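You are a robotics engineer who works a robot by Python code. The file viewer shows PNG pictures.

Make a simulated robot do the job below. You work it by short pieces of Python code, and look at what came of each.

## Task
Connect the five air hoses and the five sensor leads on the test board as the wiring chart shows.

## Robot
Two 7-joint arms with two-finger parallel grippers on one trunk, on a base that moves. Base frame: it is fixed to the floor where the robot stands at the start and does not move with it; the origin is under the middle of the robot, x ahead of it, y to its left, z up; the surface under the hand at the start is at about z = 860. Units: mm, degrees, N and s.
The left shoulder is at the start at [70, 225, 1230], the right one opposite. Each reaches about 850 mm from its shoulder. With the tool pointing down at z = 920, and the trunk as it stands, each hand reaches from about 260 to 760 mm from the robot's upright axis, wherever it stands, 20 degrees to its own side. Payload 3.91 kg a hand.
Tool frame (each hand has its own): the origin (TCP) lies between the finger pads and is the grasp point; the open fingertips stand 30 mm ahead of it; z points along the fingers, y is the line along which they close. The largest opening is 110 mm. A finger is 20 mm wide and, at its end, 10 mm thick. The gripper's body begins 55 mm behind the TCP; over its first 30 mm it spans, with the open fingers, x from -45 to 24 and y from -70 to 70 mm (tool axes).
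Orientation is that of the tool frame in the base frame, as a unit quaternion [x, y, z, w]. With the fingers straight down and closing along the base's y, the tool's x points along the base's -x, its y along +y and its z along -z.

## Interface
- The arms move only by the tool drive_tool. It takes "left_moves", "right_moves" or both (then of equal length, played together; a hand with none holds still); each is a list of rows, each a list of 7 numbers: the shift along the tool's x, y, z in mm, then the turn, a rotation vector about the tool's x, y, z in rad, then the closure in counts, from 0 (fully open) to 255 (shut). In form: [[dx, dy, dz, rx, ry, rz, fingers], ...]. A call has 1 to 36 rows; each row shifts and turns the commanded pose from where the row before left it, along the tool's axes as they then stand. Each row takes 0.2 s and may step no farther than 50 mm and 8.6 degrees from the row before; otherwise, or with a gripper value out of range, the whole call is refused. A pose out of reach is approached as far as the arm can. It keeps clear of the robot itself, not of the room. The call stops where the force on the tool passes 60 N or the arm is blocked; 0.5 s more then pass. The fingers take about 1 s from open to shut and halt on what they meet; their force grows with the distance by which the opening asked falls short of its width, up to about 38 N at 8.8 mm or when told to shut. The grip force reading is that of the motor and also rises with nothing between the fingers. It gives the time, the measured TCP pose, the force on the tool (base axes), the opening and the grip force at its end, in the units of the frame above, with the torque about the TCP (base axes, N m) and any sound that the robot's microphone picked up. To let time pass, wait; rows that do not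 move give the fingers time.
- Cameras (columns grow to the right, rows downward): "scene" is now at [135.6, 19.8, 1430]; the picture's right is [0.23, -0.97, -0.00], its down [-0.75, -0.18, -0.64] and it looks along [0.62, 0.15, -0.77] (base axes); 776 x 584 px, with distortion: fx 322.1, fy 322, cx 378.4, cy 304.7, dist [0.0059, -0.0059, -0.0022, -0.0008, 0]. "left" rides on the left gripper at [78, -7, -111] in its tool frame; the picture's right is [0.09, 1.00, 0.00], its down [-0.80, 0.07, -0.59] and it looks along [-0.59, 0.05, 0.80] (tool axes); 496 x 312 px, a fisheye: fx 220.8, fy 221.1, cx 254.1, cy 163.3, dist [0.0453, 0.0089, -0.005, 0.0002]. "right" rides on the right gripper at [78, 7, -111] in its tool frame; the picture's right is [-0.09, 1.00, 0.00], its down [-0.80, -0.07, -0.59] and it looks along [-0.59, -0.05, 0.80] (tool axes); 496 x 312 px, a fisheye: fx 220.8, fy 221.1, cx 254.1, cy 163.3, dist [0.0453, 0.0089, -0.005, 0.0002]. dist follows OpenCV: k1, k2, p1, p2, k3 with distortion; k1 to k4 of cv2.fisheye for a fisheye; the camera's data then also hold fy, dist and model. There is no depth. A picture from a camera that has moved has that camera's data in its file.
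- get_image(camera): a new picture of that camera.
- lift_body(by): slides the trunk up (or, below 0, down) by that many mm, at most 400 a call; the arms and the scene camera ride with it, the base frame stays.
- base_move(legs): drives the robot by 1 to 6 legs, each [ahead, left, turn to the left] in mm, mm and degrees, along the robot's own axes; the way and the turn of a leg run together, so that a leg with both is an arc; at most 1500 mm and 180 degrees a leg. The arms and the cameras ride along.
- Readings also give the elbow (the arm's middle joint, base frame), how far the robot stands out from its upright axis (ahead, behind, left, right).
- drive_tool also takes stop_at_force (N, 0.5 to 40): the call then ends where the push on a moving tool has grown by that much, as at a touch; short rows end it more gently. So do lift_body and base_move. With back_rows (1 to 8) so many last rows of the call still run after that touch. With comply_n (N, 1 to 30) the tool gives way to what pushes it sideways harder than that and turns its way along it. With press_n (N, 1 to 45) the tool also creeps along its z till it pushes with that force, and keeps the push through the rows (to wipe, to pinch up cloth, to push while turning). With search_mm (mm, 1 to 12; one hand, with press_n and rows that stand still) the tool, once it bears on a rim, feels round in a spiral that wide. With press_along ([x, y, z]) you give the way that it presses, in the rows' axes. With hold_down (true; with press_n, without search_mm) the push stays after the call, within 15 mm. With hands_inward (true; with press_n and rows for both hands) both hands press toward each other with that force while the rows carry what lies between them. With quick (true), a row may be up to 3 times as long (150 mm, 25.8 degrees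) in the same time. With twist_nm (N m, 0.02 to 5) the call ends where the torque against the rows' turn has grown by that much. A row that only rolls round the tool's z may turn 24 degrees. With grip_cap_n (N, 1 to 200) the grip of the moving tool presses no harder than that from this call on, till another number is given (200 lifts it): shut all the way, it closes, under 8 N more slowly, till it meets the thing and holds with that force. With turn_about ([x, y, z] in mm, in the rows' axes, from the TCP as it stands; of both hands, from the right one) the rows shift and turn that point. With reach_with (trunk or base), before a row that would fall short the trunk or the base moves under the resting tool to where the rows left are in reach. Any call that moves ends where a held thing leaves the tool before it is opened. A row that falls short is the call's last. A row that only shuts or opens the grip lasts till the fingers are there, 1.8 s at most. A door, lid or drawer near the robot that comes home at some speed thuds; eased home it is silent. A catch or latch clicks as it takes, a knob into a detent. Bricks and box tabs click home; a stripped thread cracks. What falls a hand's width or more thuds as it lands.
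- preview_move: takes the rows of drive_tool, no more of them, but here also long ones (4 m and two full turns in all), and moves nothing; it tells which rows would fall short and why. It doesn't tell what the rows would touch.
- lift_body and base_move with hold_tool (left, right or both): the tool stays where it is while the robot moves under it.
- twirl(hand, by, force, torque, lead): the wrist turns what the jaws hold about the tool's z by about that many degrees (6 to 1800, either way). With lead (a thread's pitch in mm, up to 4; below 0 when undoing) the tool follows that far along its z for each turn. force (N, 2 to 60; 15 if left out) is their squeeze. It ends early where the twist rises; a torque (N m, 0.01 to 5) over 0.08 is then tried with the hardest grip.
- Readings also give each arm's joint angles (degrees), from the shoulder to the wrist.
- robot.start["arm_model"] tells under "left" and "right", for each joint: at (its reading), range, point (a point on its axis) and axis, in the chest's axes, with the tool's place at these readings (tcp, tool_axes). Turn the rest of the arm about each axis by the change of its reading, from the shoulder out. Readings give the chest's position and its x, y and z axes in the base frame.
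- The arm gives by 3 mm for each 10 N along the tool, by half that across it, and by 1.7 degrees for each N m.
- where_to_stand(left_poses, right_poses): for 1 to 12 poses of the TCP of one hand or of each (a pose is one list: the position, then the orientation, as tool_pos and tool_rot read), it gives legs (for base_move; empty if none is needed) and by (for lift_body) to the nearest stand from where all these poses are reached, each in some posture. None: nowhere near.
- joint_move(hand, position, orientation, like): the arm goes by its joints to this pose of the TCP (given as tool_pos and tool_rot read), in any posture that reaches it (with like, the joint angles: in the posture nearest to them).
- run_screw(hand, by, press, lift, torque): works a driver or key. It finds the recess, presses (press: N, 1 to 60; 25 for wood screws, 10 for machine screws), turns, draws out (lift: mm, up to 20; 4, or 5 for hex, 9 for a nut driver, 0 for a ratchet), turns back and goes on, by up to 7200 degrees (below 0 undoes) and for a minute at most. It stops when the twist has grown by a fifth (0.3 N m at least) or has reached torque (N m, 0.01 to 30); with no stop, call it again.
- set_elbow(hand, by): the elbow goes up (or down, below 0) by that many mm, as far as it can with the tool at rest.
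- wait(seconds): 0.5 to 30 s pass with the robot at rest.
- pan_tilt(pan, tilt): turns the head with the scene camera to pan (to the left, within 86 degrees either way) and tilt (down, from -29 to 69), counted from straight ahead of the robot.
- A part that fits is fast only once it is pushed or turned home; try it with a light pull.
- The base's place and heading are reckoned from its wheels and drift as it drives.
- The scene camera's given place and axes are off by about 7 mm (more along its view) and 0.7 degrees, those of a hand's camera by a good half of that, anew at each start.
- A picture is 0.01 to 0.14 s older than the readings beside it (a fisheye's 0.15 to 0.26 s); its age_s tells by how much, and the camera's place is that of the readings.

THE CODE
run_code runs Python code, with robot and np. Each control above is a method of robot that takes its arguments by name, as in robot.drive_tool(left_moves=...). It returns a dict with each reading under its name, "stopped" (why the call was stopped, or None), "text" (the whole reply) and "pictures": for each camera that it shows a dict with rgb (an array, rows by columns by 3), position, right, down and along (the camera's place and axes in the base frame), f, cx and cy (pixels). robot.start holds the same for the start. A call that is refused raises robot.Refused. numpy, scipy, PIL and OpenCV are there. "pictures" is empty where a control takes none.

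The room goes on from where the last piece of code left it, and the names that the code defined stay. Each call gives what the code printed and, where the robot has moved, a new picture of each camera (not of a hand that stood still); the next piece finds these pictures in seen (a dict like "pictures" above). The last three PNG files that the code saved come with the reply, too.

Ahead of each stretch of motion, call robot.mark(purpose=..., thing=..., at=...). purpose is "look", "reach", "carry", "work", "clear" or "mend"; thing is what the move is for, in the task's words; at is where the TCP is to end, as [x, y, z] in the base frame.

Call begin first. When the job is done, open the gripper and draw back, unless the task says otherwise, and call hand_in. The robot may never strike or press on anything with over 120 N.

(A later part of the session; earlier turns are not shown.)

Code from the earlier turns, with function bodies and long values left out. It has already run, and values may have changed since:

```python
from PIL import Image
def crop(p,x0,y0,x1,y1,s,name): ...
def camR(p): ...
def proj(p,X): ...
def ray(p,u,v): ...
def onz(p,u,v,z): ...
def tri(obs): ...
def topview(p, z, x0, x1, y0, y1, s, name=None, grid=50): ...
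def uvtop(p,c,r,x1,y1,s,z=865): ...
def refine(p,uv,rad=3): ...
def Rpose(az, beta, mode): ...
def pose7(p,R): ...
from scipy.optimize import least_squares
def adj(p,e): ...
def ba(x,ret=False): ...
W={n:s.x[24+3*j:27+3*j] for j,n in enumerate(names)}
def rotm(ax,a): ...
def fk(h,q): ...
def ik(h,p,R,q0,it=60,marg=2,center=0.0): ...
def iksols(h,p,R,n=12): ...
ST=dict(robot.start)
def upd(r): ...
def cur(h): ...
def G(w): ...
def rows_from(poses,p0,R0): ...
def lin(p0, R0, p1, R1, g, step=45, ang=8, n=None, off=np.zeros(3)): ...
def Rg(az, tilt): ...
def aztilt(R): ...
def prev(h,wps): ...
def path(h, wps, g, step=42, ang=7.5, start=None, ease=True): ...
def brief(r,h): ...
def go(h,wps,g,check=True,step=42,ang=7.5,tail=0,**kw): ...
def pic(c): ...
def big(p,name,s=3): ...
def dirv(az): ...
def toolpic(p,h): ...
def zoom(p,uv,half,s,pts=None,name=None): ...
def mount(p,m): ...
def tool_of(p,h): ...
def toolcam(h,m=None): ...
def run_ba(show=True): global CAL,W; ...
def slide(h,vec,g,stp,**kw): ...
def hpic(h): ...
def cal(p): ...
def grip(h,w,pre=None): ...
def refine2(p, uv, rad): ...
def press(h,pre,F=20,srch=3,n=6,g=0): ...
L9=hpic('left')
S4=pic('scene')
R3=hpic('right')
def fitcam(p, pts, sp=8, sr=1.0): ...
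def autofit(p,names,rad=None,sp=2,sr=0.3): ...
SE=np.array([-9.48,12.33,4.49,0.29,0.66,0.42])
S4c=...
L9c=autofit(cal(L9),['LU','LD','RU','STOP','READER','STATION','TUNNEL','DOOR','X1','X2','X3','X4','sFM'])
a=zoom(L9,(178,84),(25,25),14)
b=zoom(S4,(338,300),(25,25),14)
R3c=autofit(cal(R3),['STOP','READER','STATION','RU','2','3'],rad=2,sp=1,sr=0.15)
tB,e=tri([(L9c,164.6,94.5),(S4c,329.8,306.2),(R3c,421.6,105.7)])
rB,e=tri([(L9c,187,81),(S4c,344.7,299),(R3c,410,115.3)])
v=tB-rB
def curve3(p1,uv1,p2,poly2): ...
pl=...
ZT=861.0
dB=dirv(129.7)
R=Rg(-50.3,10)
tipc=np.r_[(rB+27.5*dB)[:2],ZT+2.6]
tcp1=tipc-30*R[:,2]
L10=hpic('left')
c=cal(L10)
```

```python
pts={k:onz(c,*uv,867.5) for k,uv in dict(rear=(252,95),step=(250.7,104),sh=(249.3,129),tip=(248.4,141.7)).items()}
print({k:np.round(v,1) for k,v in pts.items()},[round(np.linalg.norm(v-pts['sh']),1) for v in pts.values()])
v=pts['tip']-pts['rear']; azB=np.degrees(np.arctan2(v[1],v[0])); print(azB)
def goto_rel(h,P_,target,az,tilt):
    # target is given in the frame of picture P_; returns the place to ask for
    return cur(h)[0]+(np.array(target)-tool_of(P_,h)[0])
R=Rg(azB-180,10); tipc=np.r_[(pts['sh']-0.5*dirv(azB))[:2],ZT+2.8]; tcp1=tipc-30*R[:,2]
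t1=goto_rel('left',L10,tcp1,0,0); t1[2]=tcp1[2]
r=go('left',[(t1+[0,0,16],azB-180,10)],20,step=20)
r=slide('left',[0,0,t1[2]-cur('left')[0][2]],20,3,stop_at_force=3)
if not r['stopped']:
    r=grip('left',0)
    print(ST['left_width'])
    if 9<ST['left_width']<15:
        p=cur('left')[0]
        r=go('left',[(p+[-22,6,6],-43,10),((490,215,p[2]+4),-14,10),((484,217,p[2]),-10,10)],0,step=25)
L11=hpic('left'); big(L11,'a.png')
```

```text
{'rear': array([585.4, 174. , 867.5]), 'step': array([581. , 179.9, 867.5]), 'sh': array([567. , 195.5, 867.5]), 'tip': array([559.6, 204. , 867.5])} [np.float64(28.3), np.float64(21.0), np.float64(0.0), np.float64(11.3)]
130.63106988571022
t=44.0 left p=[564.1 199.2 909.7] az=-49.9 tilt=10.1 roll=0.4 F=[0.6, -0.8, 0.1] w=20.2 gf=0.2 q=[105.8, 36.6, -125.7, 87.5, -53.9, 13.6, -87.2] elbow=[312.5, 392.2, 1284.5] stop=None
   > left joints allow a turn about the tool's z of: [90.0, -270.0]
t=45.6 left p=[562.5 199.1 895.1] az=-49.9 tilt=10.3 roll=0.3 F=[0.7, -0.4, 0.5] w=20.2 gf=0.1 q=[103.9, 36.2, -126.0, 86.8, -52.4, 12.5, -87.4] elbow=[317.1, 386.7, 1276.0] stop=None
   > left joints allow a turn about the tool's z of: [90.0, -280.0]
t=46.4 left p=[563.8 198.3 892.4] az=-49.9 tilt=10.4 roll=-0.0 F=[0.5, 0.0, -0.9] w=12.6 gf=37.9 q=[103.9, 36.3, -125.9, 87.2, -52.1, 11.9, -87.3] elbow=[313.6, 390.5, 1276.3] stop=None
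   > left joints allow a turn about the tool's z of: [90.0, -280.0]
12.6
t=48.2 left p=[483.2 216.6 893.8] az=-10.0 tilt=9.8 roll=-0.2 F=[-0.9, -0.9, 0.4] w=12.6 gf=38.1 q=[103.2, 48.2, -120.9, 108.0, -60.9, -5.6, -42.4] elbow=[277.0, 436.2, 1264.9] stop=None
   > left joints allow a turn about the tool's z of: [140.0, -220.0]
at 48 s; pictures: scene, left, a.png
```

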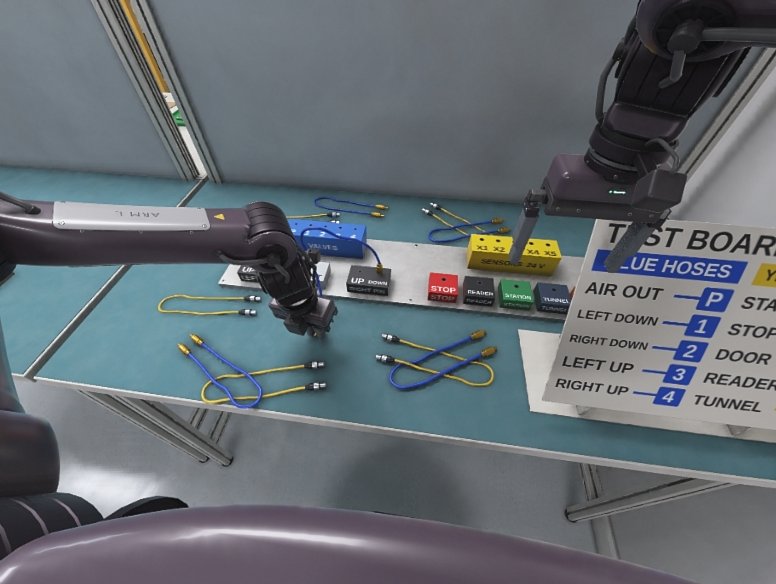

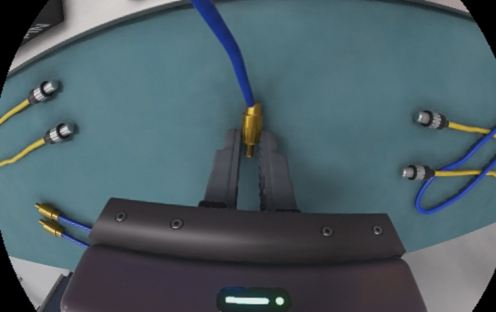

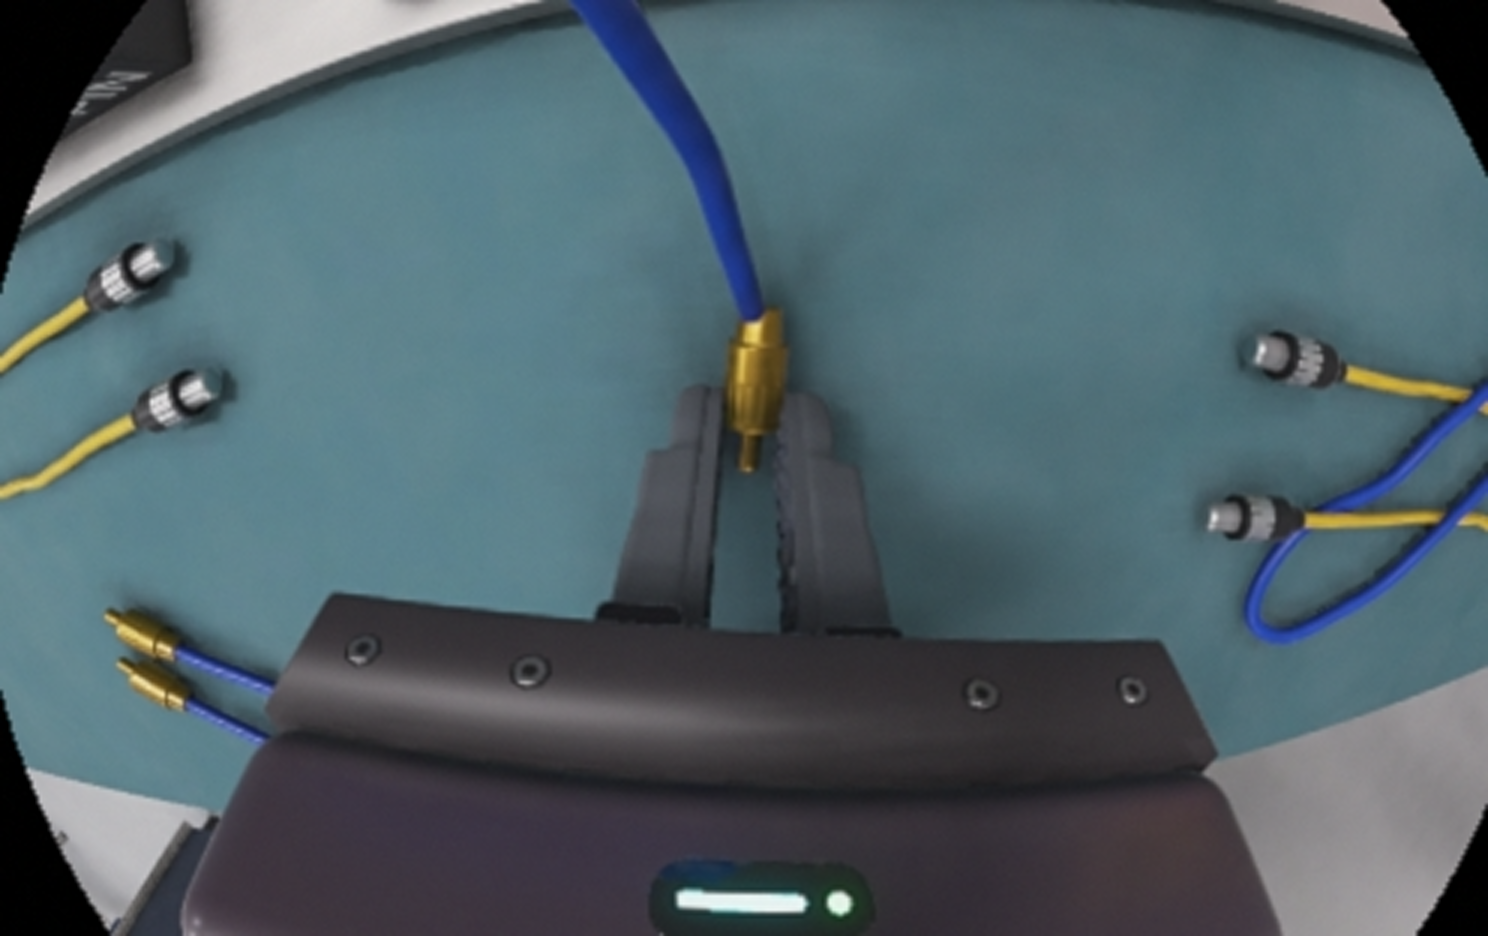

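```python
robot.mark(purpose="reach", thing="air hose's second plug", at=[512,212,893])
r=grip('left',22)
L12=hpic('left')
Image.fromarray(np.hstack([zoom(L11,(250,125),(40,45),8),zoom(L12,(250,125),(40,45),8)])).save('a.png')
```

```text
t=49.0 left p=[483.3 216.9 893.7] az=-10.0 tilt=9.8 roll=-0.2 F=[0.6, 0.6, -0.9] w=22.6 gf=0.1 q=[103.2, 48.2, -120.9, 107.8, -60.9, -5.4, -42.5] elbow=[277.0, 436.2, 1264.9] stop=None
   > left joints allow a turn about the tool's z of: [140.0, -220.0]
at 49 s; pictures: scene, left, a.png
```

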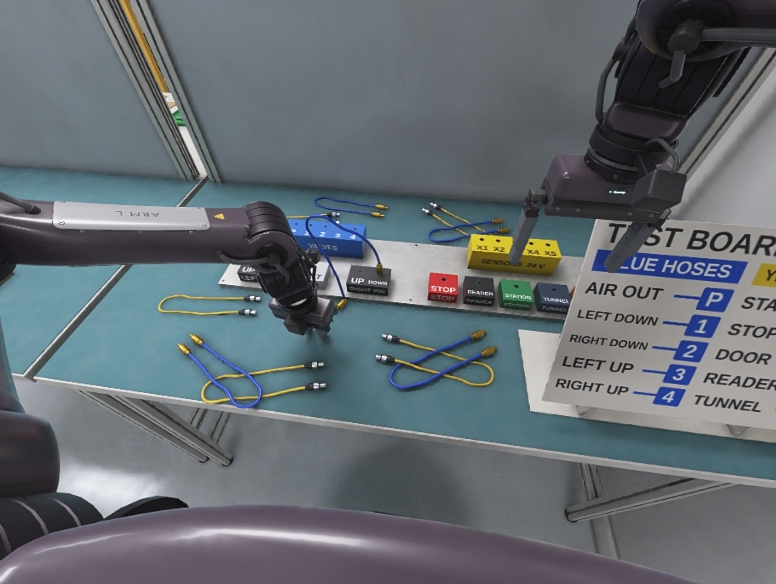

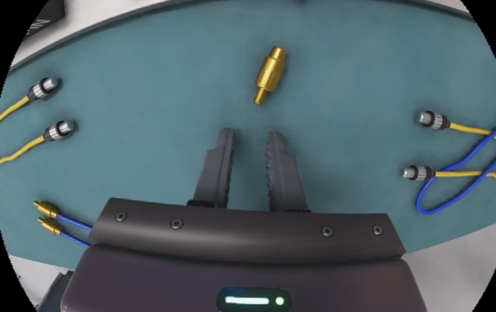

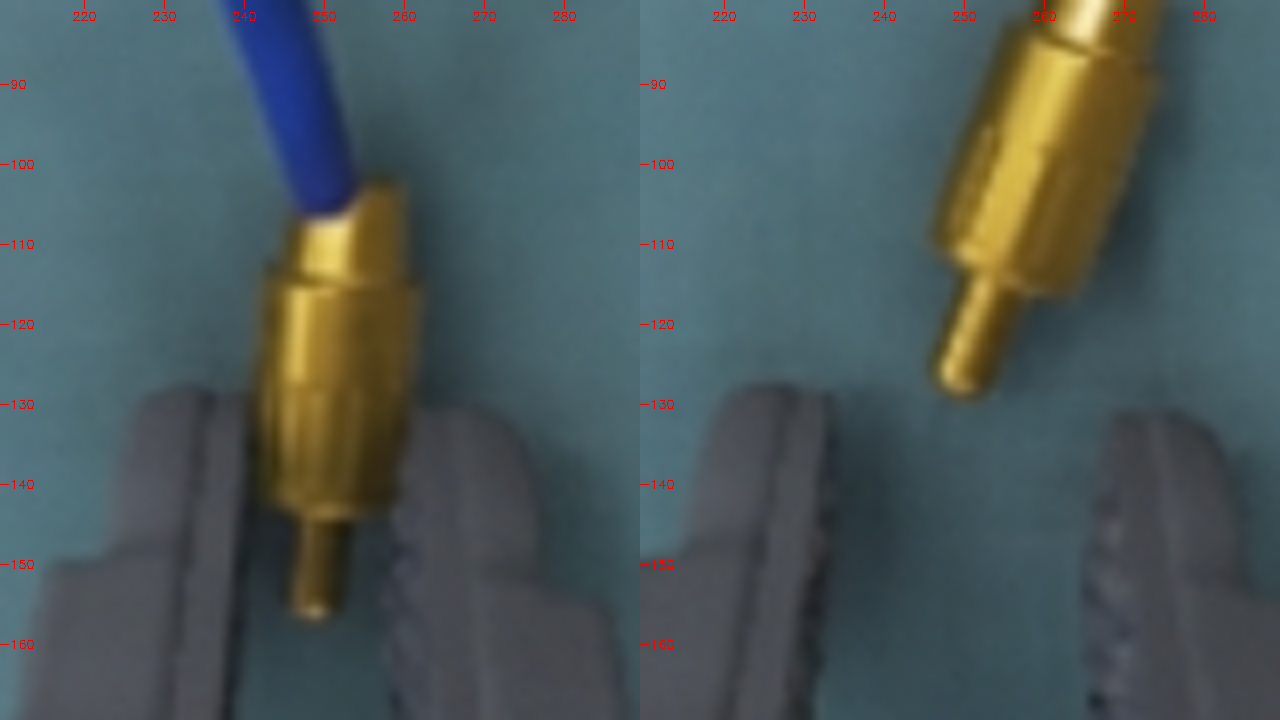

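```python
L13=hpic('left'); S5=pic('scene'); R4=hpic('right')
big(L13,'a.png'); crop(S5,250,190,420,340,7,'b.png'); zoom(R4,(420,140),(75,75),7,None,'c.png')
```

```text
at 50 s; pictures: a.png, b.png, c.png
```

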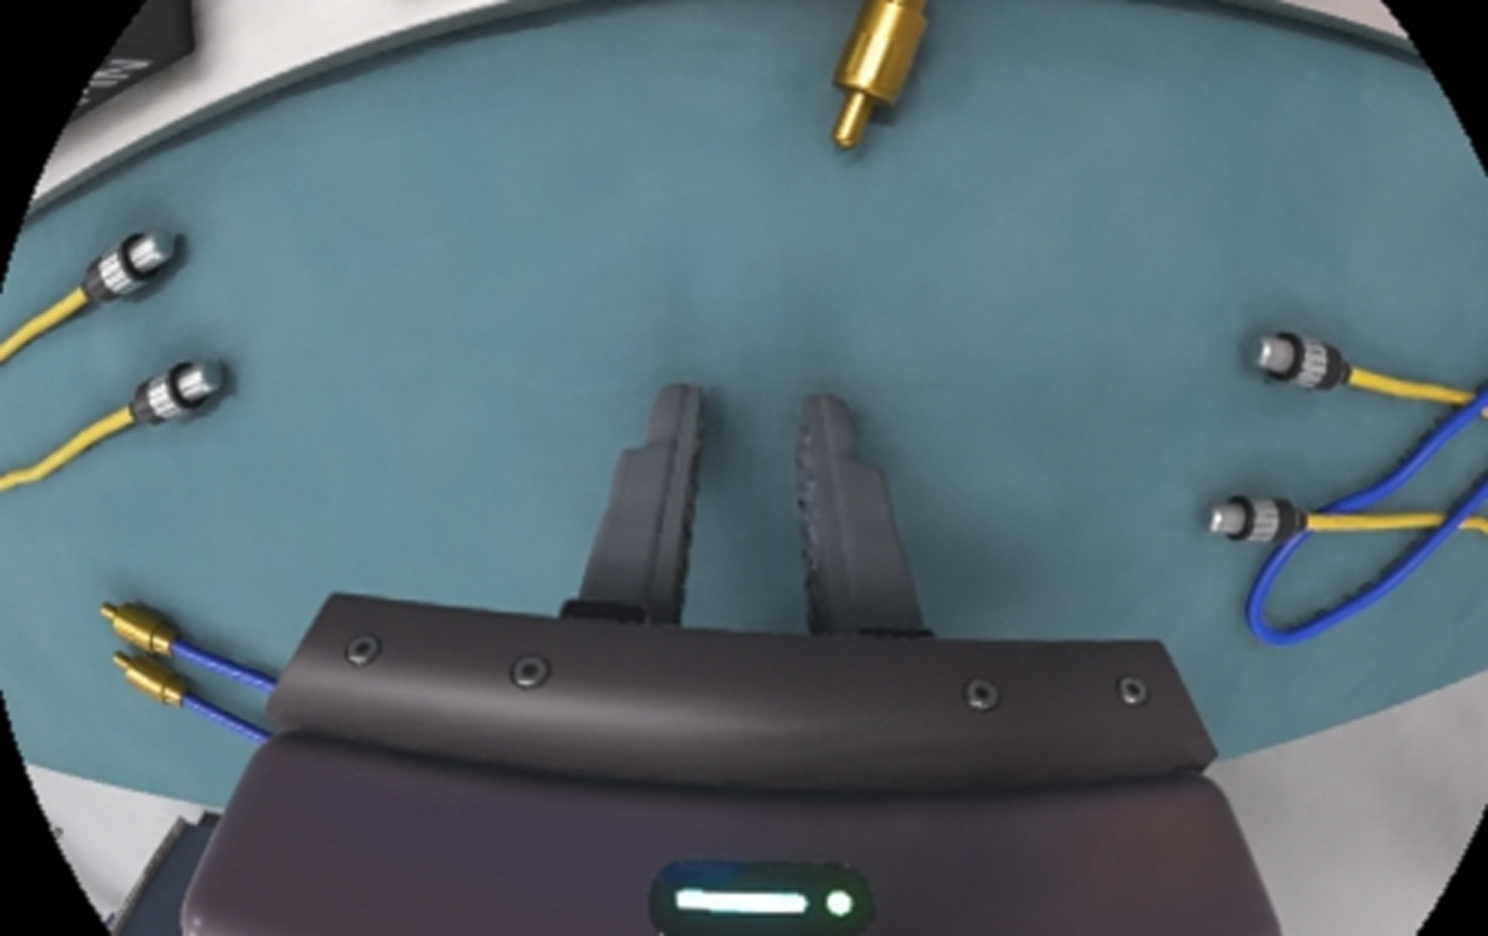

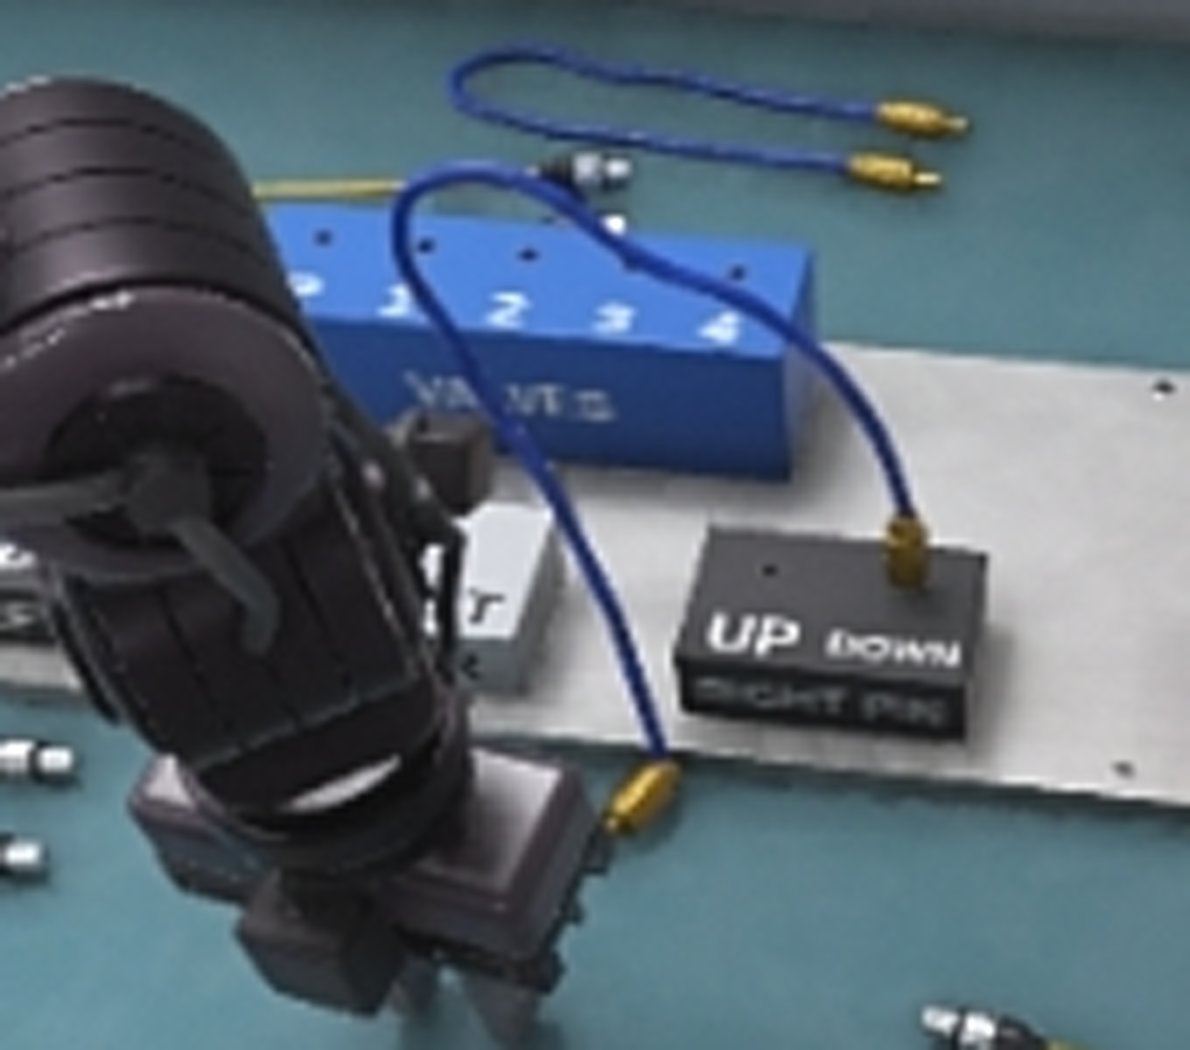

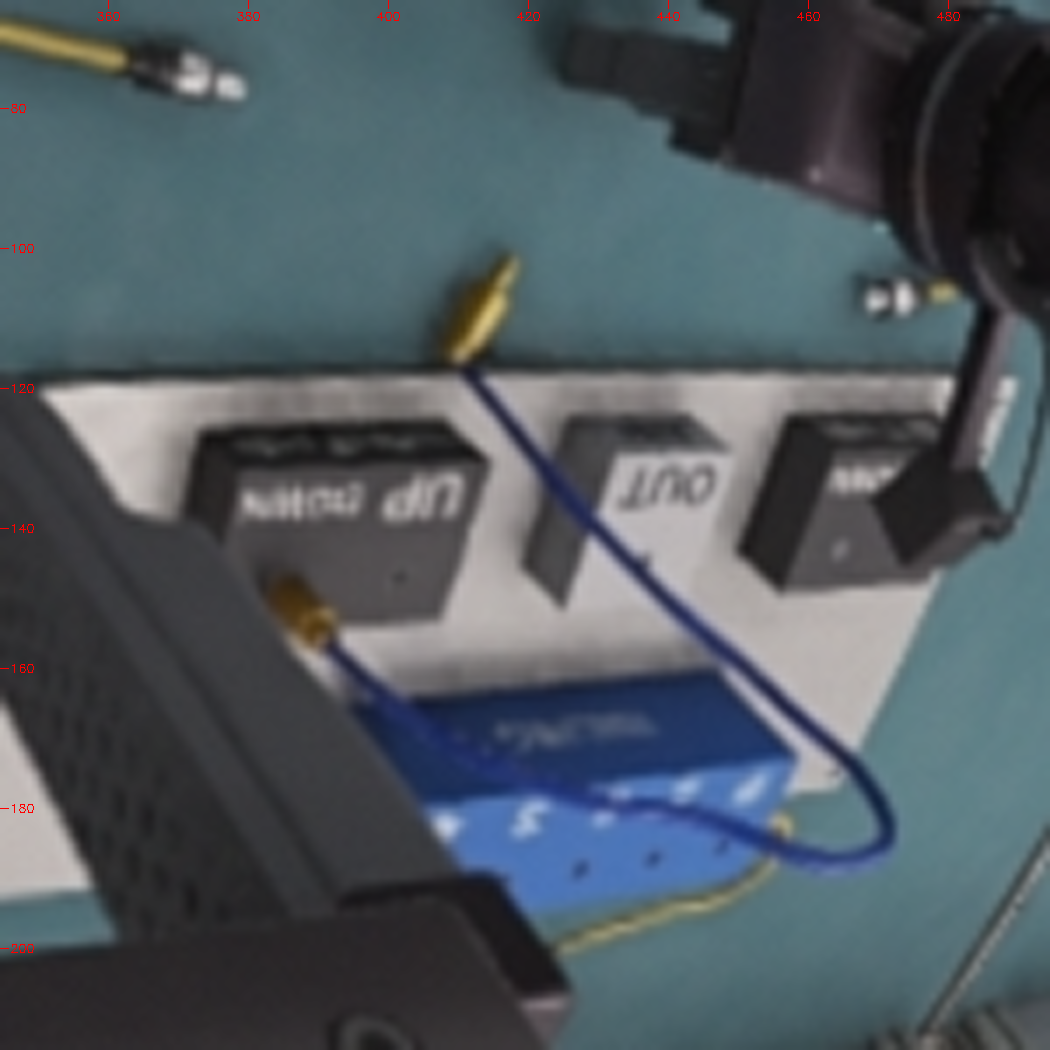

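```python
c=cal(L13)
tipB=onz(c,281.7,49.3,867.5); shB=onz(c,288,31,867.5); stB=onz(c,297.5,3,867.5)
print(tipB,shB,stB)
R4c=autofit(cal(R4),['STOP','READER','STATION','RU','2','3'],rad=2,sp=1,sr=0.15)
S5c=autofit(adj(S5,SE),['RU','STOP','READER','STATION','TUNNEL','P','2','4','X1','X2','X4','X5','sFM'],rad=2,sp=4,sr=0.5)
print(tri([(R4c,409.7,115.5),(S5c,344.7,299.2)]), tri([(R4c,418.2,101.2),(c,281.7,49.3)]))
v=tipB-stB; print(np.degrees(np.arctan2(v[1],v[0])))
print('edge',[np.round(onz(c,a/3,b/3,861),1) for a,b in [(300,88),(500,25),(1400,62),(1250,17)]])
pl=np.array([(662,755),(630,650),(590,565),(540,470),(480,375),(420,290),(400,235),(412,195),(450,172),(500,172),(560,200),(630,255),(720,292),(790,335),(860,410),(905,515)])/7+[250,190]-0.43
for uv in [(470,372),(530,455),(600,535),(680,615),(760,690),(840,755),(888,825),(830,860),(720,828),(620,803),(500,775),(400,710),(335,650)]:
    q=np.array(uv)/7+[345,65]-0.43; seg=pl[:9] if uv[0]>=470 and uv[1]<830 and not(uv in[(720,828),(620,803),(500,775)]) else pl[7:]
    print(curve3(R4c,q,S5c,seg),end='; ')
```

```text
[549.54414386 190.06995009 867.5       ] [561.26475214 185.24035105 867.5       ] [579.57647969 177.84689388 867.5       ]
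  cam fix [-0.17 -0.1  -0.05 -0.03  0.03  0.03] res [0.1, 0.0, 0.1, 0.1, 0.6, 0.9]
  cam fix [ 0.11 -0.23  0.03  0.06  0.   -0.02] res [0.1, 0.0, 0.3, 0.1, 0.1, 0.1, 0.1, 0.5, 0.1, 0.1, 0.1, 0.1, 0.1]
(array([584.48827759, 174.24845752, 870.97226224]), [array([ 0., -0.]), array([0., 0.])]) (array([549.885346  , 190.1581001 , 869.18346999]), [array([ 0.1, -0.2]), array([ 0.2, -0.6])])
157.85384783313728
edge [array([587.1, 318.2, 861. ]), array([587.9, 263.2, 861. ]), array([587.2,  19.5, 861. ]), array([588.3,  80.6, 861. ])]
(array([587., 176., 878.]), np.float64(0.2)); (array([602., 186., 905.]), np.float64(0.1)); (array([615., 201., 932.]), np.float64(0.0)); (array([625., 216., 962.]), np.float64(0.1)); (array([634., 233., 989.]), np.float64(0.2)); (array([ 639.,  247., 1017.]), np.float64(0.1)); (array([ 641.,  245., 1044.]), np.float64(0.1)); (array([ 667.,  248., 1031.]), np.float64(0.1)); (array([ 647.,  188., 1030.]), np.float64(0.1)); (array([ 645.,  158., 1017.]), np.float64(0.1)); (array([654., 136., 991.]), np.float64(0.1)); (array([651., 116., 963.]), np.float64(0.1)); (array([647., 106., 938.]), np.float64(0.1));
at 50 s; pictures: none, as the robot has not moved
```

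```python
def tcp_for(sh,azd,beta,margin=2.7,zs=ZT,lift=1.0):
    # TCP and pose for a plug lying level with its shoulder at sh, pointing to azd; camera behind the plug
    b=np.radians(beta); ext=9*np.sin(b)+30*np.cos(b); low=9*np.cos(b)+30*np.sin(b)
    p=np.array(sh,float)-(ext+margin)*dirv(azd); p[2]=zs+lift+low
    return p,ext+margin
sh=np.array([560.4,185.5,867.5]); dB=dirv(157.3)
w1=sh+22*dB; w1[2]=ZT+35
robot.mark(purpose="reach", thing="air hose's second plug", at=[float(v) for v in tcp_for(sh,157.3,75)[0]])
r=go('left',[(w1,-22.7,4)],20,step=25)
L14=hpic('left'); c=cal(L14)
zoom(L14,(250,110),(50,50),9,[proj(c,sh),proj(c,sh+11.3*dB),proj(c,sh-21*dB)],'a.png')
```

```text
t=51.2 left p=[540.4 194.5 896.5] az=-22.3 tilt=4.1 roll=0.1 F=[-1.0, -0.6, -0.9] w=20.3 gf=0.0 q=[101.6, 34.6, -120.9, 88.7, -62.3, 7.8, -58.1] elbow=[321.3, 382.4, 1274.9] stop=None
   > left joints allow a turn about the tool's z of: [120.0, -240.0]
at 51 s; pictures: scene, left, a.png
```

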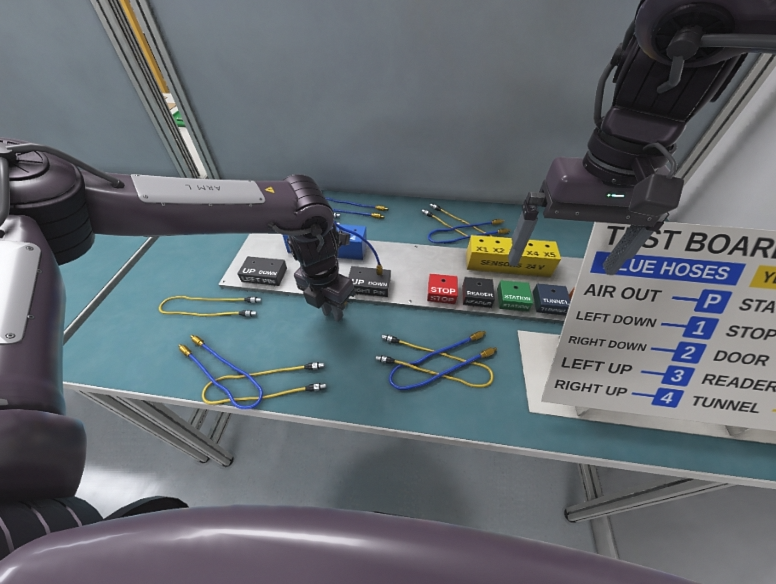

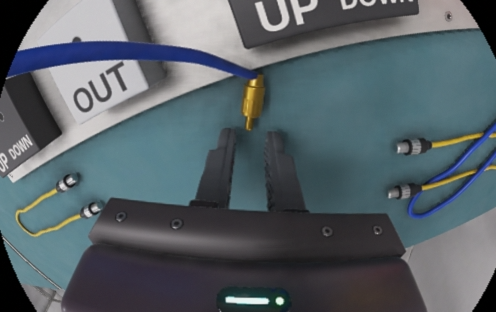

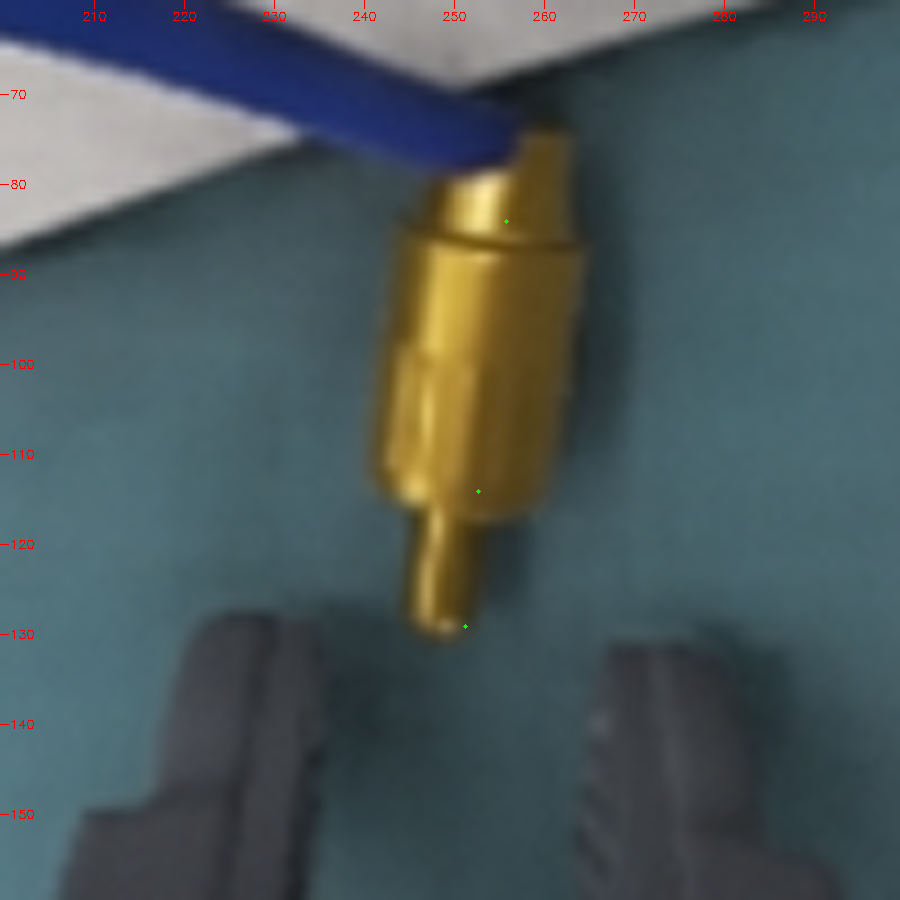

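```python
s_=onz(c,250.3,114.3,867.5); st_=onz(c,254.4,85,867.5); t_=onz(c,248.2,130,867.5); v=t_-st_; azB=np.degrees(np.arctan2(v[1],v[0])); print(s_,azB)
tc_,ash=tcp_for(s_,azB,75); t1=goto_rel('left',L14,tc_,0,0); t1[2]=tc_[2]; print(t1,ash)
p0=cur('left')[0]; tipA=p0+30*cur('left')[1][:,2]; tipE=t1+30*Rg(azB-180,-15)[:,2]
mid=tipA+0.8*(tipE-tipA)-30*Rg(azB-180,-2)[:,2]
r=go('left',[(mid,azB-180,-2),(t1,azB-180,-15)],20,step=8,ang=4,stop_at_force=4)
L15=hpic('left'); c=cal(L15); S6=pic('scene'); R5=hpic('right')
a=zoom(L15,(250,130),(45,45),8,[proj(c,s_),proj(c,t_),proj(c,st_)]); b=zoom(R5,(430,135),(60,60),6)
Image.fromarray(np.hstack([a,b])).save('a.png')
```

```text
[560.78613572 187.10300273 867.5       ] 155.07657379079708
[577.87576001 179.04864101 893.30714619] 19.15790378967724
t=54.4 left p=[578.2 178.2 893. ] az=-25.1 tilt=-15.0 roll=-0.1 F=[-0.8, 0.3, 0.9] w=20.3 gf=0.1 q=[95.5, 5.7, -131.4, 46.7, -78.4, 35.2, -77.4] elbow=[371.4, 238.2, 1250.4] stop=None
   > left joints allow a turn about the tool's z of: [100.0, -250.0]
at 55 s; pictures: scene, left, a.png
```

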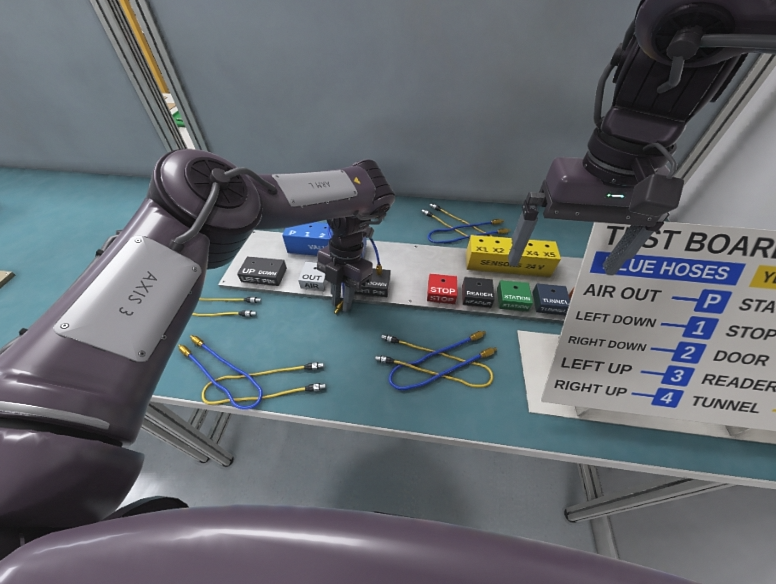

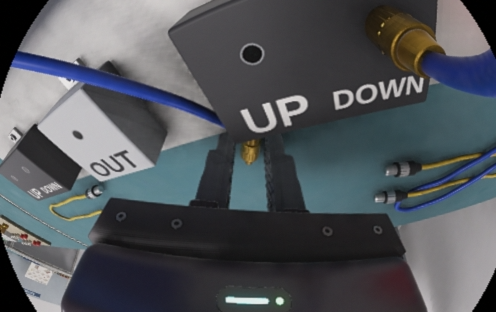

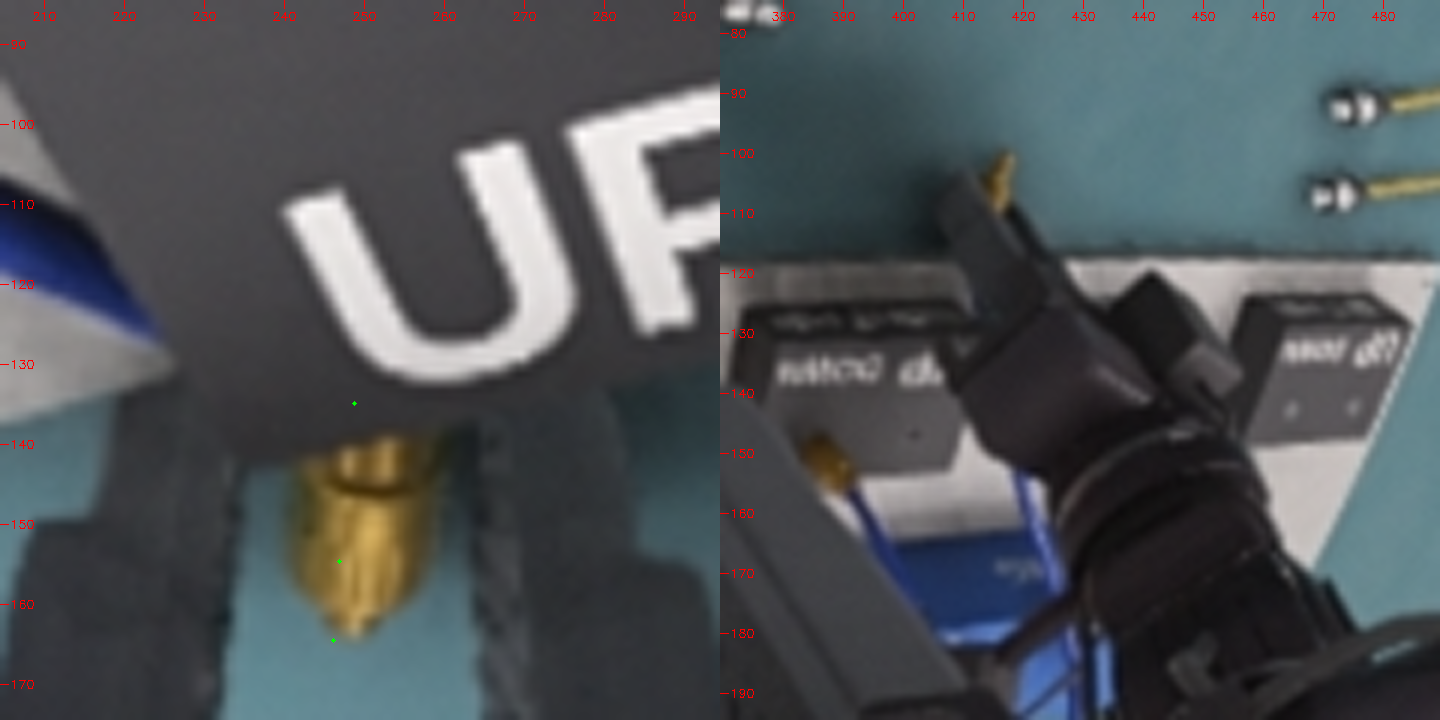

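```python
r=grip('left',0)
L16=hpic('left')
def axes(beta):
    b=np.radians(beta); return np.array([-np.sin(b),0,np.cos(b)]),np.array([-np.cos(b),0,-np.sin(b)])
def tcp_ins(hole,az,beta,a_tip,n_ax,clear):
    a,n=axes(beta); return np.array(hole)+[0,0,clear]-Rg(az,beta)@(a_tip*a+n_ax*n)
if 9<ST['left_width']<15:
    tq=tcp_ins(W['2'],0,75,30.5,-25.5,25); print(tq)
    robot.mark(purpose="carry", thing="air hose plug to valve port 2", at=[float(v) for v in tq-[0,0,36]])
    r=go('left',[((560,190,925),-22,8),((600,235,985),-10,48),(tq,0,75)],0,step=35)
    L17=hpic('left'); S7=pic('scene'); R6=hpic('right')
    big(L17,'a.png'); Image.fromarray(np.hstack([zoom(L16,(250,145),(40,45),8),zoom(L17,(250,145),(40,45),8)])).save('b.png'); zoom(R6,(420,160),(75,75),6,None,'c.png')
```

```text
t=55.5 left p=[578.1 178.2 892.8] az=-25.1 tilt=-14.9 roll=-0.1 F=[-0.4, 0.3, 0.0] w=12.5 gf=37.9 q=[95.5, 5.8, -131.3, 46.8, -78.3, 35.1, -77.3] elbow=[372.8, 243.1, 1247.0] stop=None
   > left joints allow a turn about the tool's z of: [100.0, -250.0]
[735.69358246 257.20623933 988.27981462]
t=59.6 left p=[735.1 256.  986.8] az=-0.3 tilt=74.5 roll=-0.0 F=[-0.2, -0.3, -0.3] w=12.5 gf=38.3 q=[89.4, 46.5, -121.9, 84.7, 11.5, -36.3, -75.4] elbow=[290.4, 432.2, 1214.8] stop=None
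   > left joints allow a turn about the tool's z of: [110.0, -360.0]
at 60 s; pictures: scene, left, a.png, b.png, c.png
```

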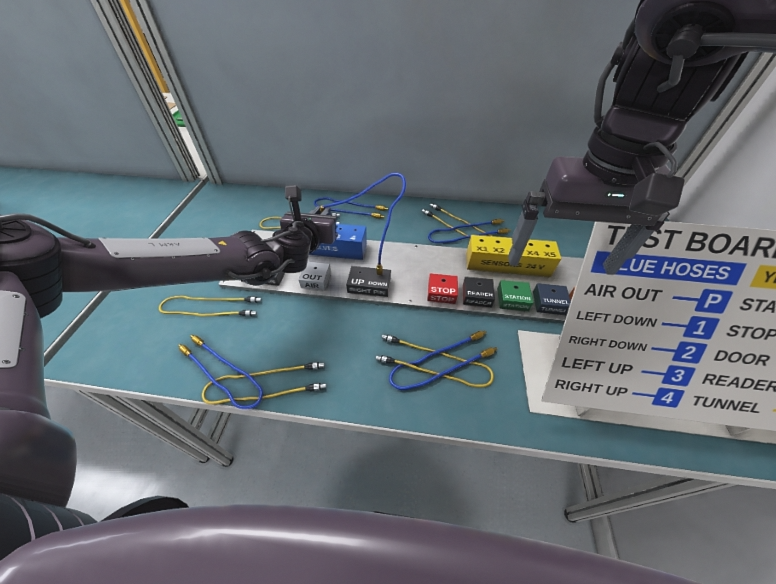

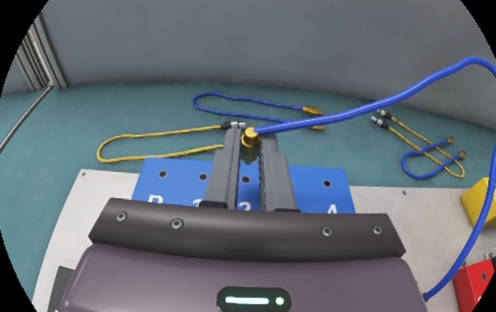

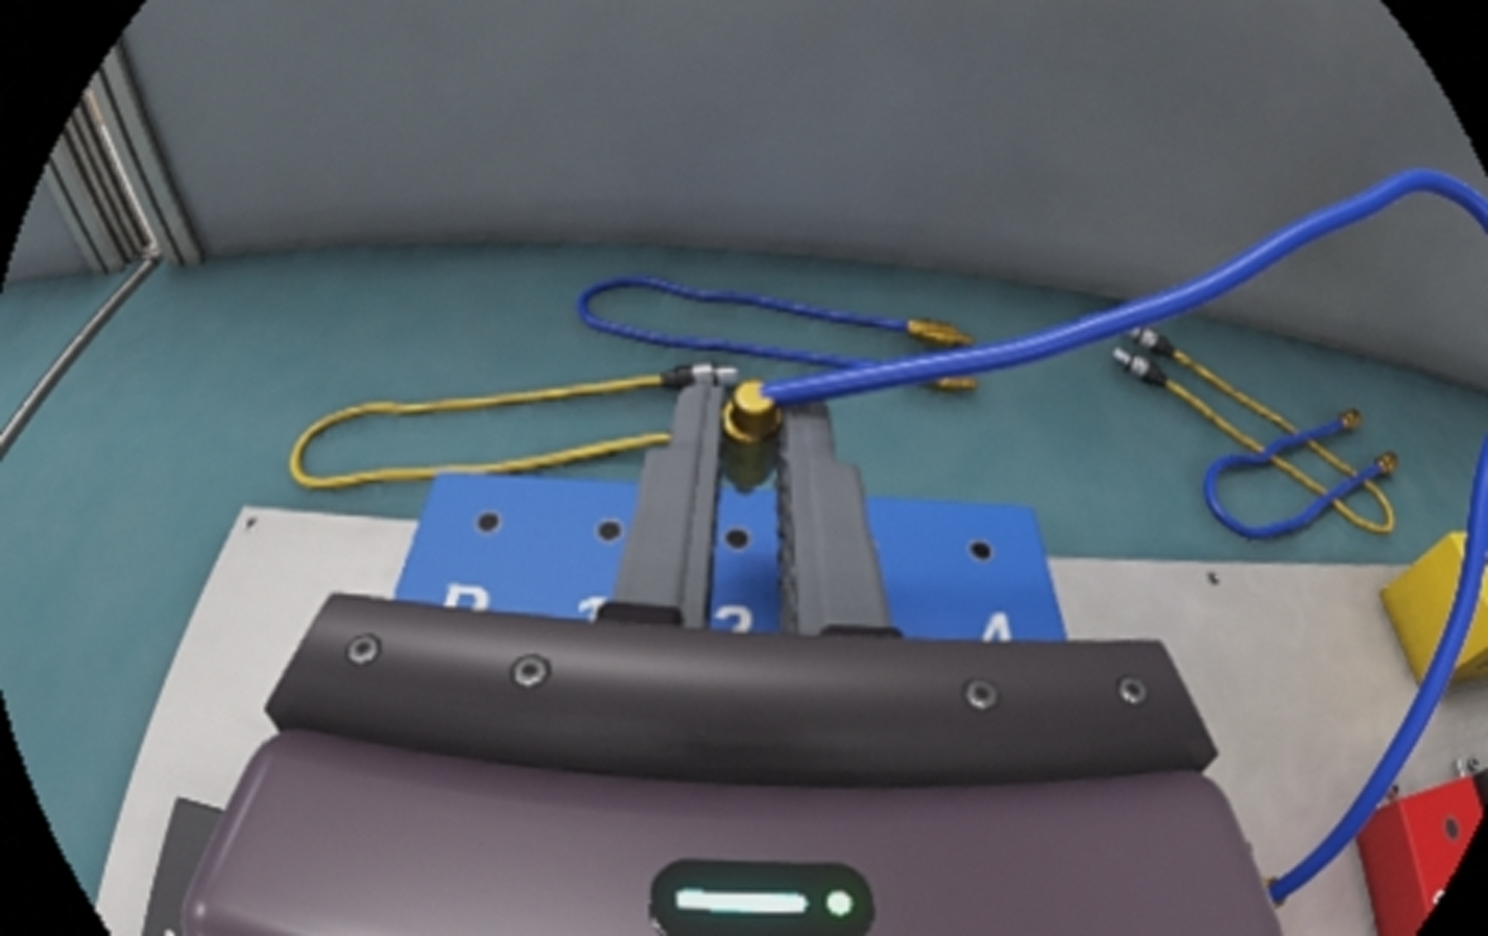

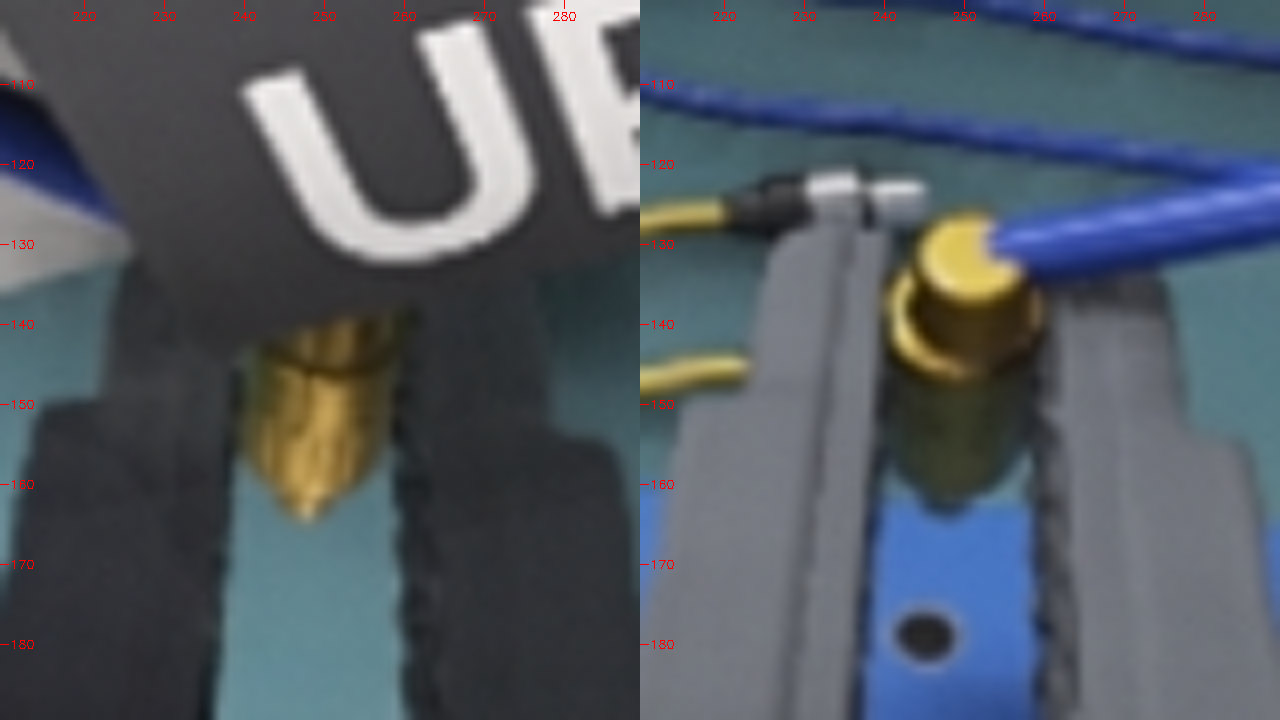

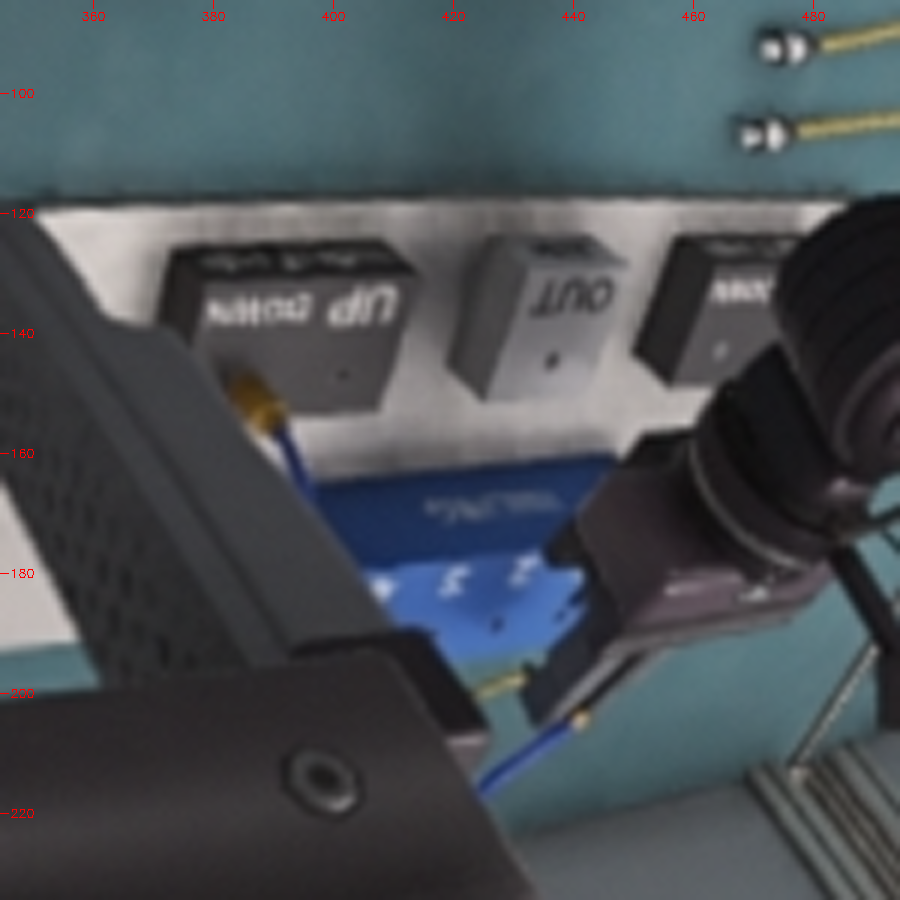

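```python
def tool_ray_hit(h,uv,beta,n_ax):
    a,n=axes(beta); tc=toolcam(h); w=ray(tc,*uv); X=tc['position']+w*(n_ax-tc['position']@n)/(w@n); return X,round(X@a,1),round(X[1],1)
for k,uv in dict(rear=(250.9,131.4),step=(250.2,138.3),tip=(247.7,162)).items(): print(k,tool_ray_hit('left',uv,75,-25.5)[1:],tool_ray_hit('left',uv,75,-24.5)[1:])
p,R=tool_of(L17,'left'); c=cal(L17)
hole=onz(c,245.2,179.0,932.8); Xt=tool_ray_hit('left',(247.7,162),75,-25.5)[0]; tip=p+R@Xt
print(hole,tip,[np.round(onz(c,*refine2(L17,(a/3,b/3),6),932.8)-W[n],1) for n,a,b in (('P',488,521),('1',609,529),('4',981,550))])
dl=hole-tip; print(dl)
robot.mark(purpose="work", thing="air hose plug into valve port 2", at=[float(v) for v in cur('left')[0]+dl-[0,0,11]])
r=go('left',[(cur('left')[0]+dl+[0,0,5],0,75)],0,step=12)
L18=hpic('left'); p,R=tool_of(L18,'left'); c=cal(L18)
hs=[onz(c,*refine2(L18,proj(c,W[n]+hole-W['2']),7),932.8)-W[n]+W['2'] for n in ('P','1','4')]; print(np.round(hs,1),p+R@Xt)
zoom(L18,(250,155),(60,40),9,[proj(c,np.mean(hs,0))],'a.png')
```

```text
rear (np.float64(-4.0), np.float64(0.3)) (np.float64(-4.9), np.float64(0.3))
step (np.float64(2.6), np.float64(0.3)) (np.float64(1.6), np.float64(0.3))
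tip (np.float64(28.9), np.float64(0.4)) (np.float64(27.6), np.float64(0.3))
[762.28797668 256.42157464 932.8       ] [760.54541471 255.85786456 959.24397519] [array([ 1.1, -0.6,  0. ]), array([ 1. , -0.8,  0. ]), array([ 1.1, -1.1,  0.1])]
[  1.74256197   0.56371008 -26.44397519]
t=61.3 left p=[736.8 258.  967.2] az=0.2 tilt=75.2 roll=-0.1 F=[-0.4, 0.1, -0.9] w=12.5 gf=38.3 q=[86.7, 44.7, -122.9, 81.9, 15.3, -36.6, -76.0] elbow=[290.5, 420.0, 1208.3] stop=None
   > left joints allow a turn about the tool's z of: [110.0, -360.0]
[[760.1 258.  932.8]
 [760.  257.6 932.8]
 [760.1 257.1 932.8]] [761.60252408 256.55060126 939.29492184]
at 61 s; pictures: scene, left, a.png
```

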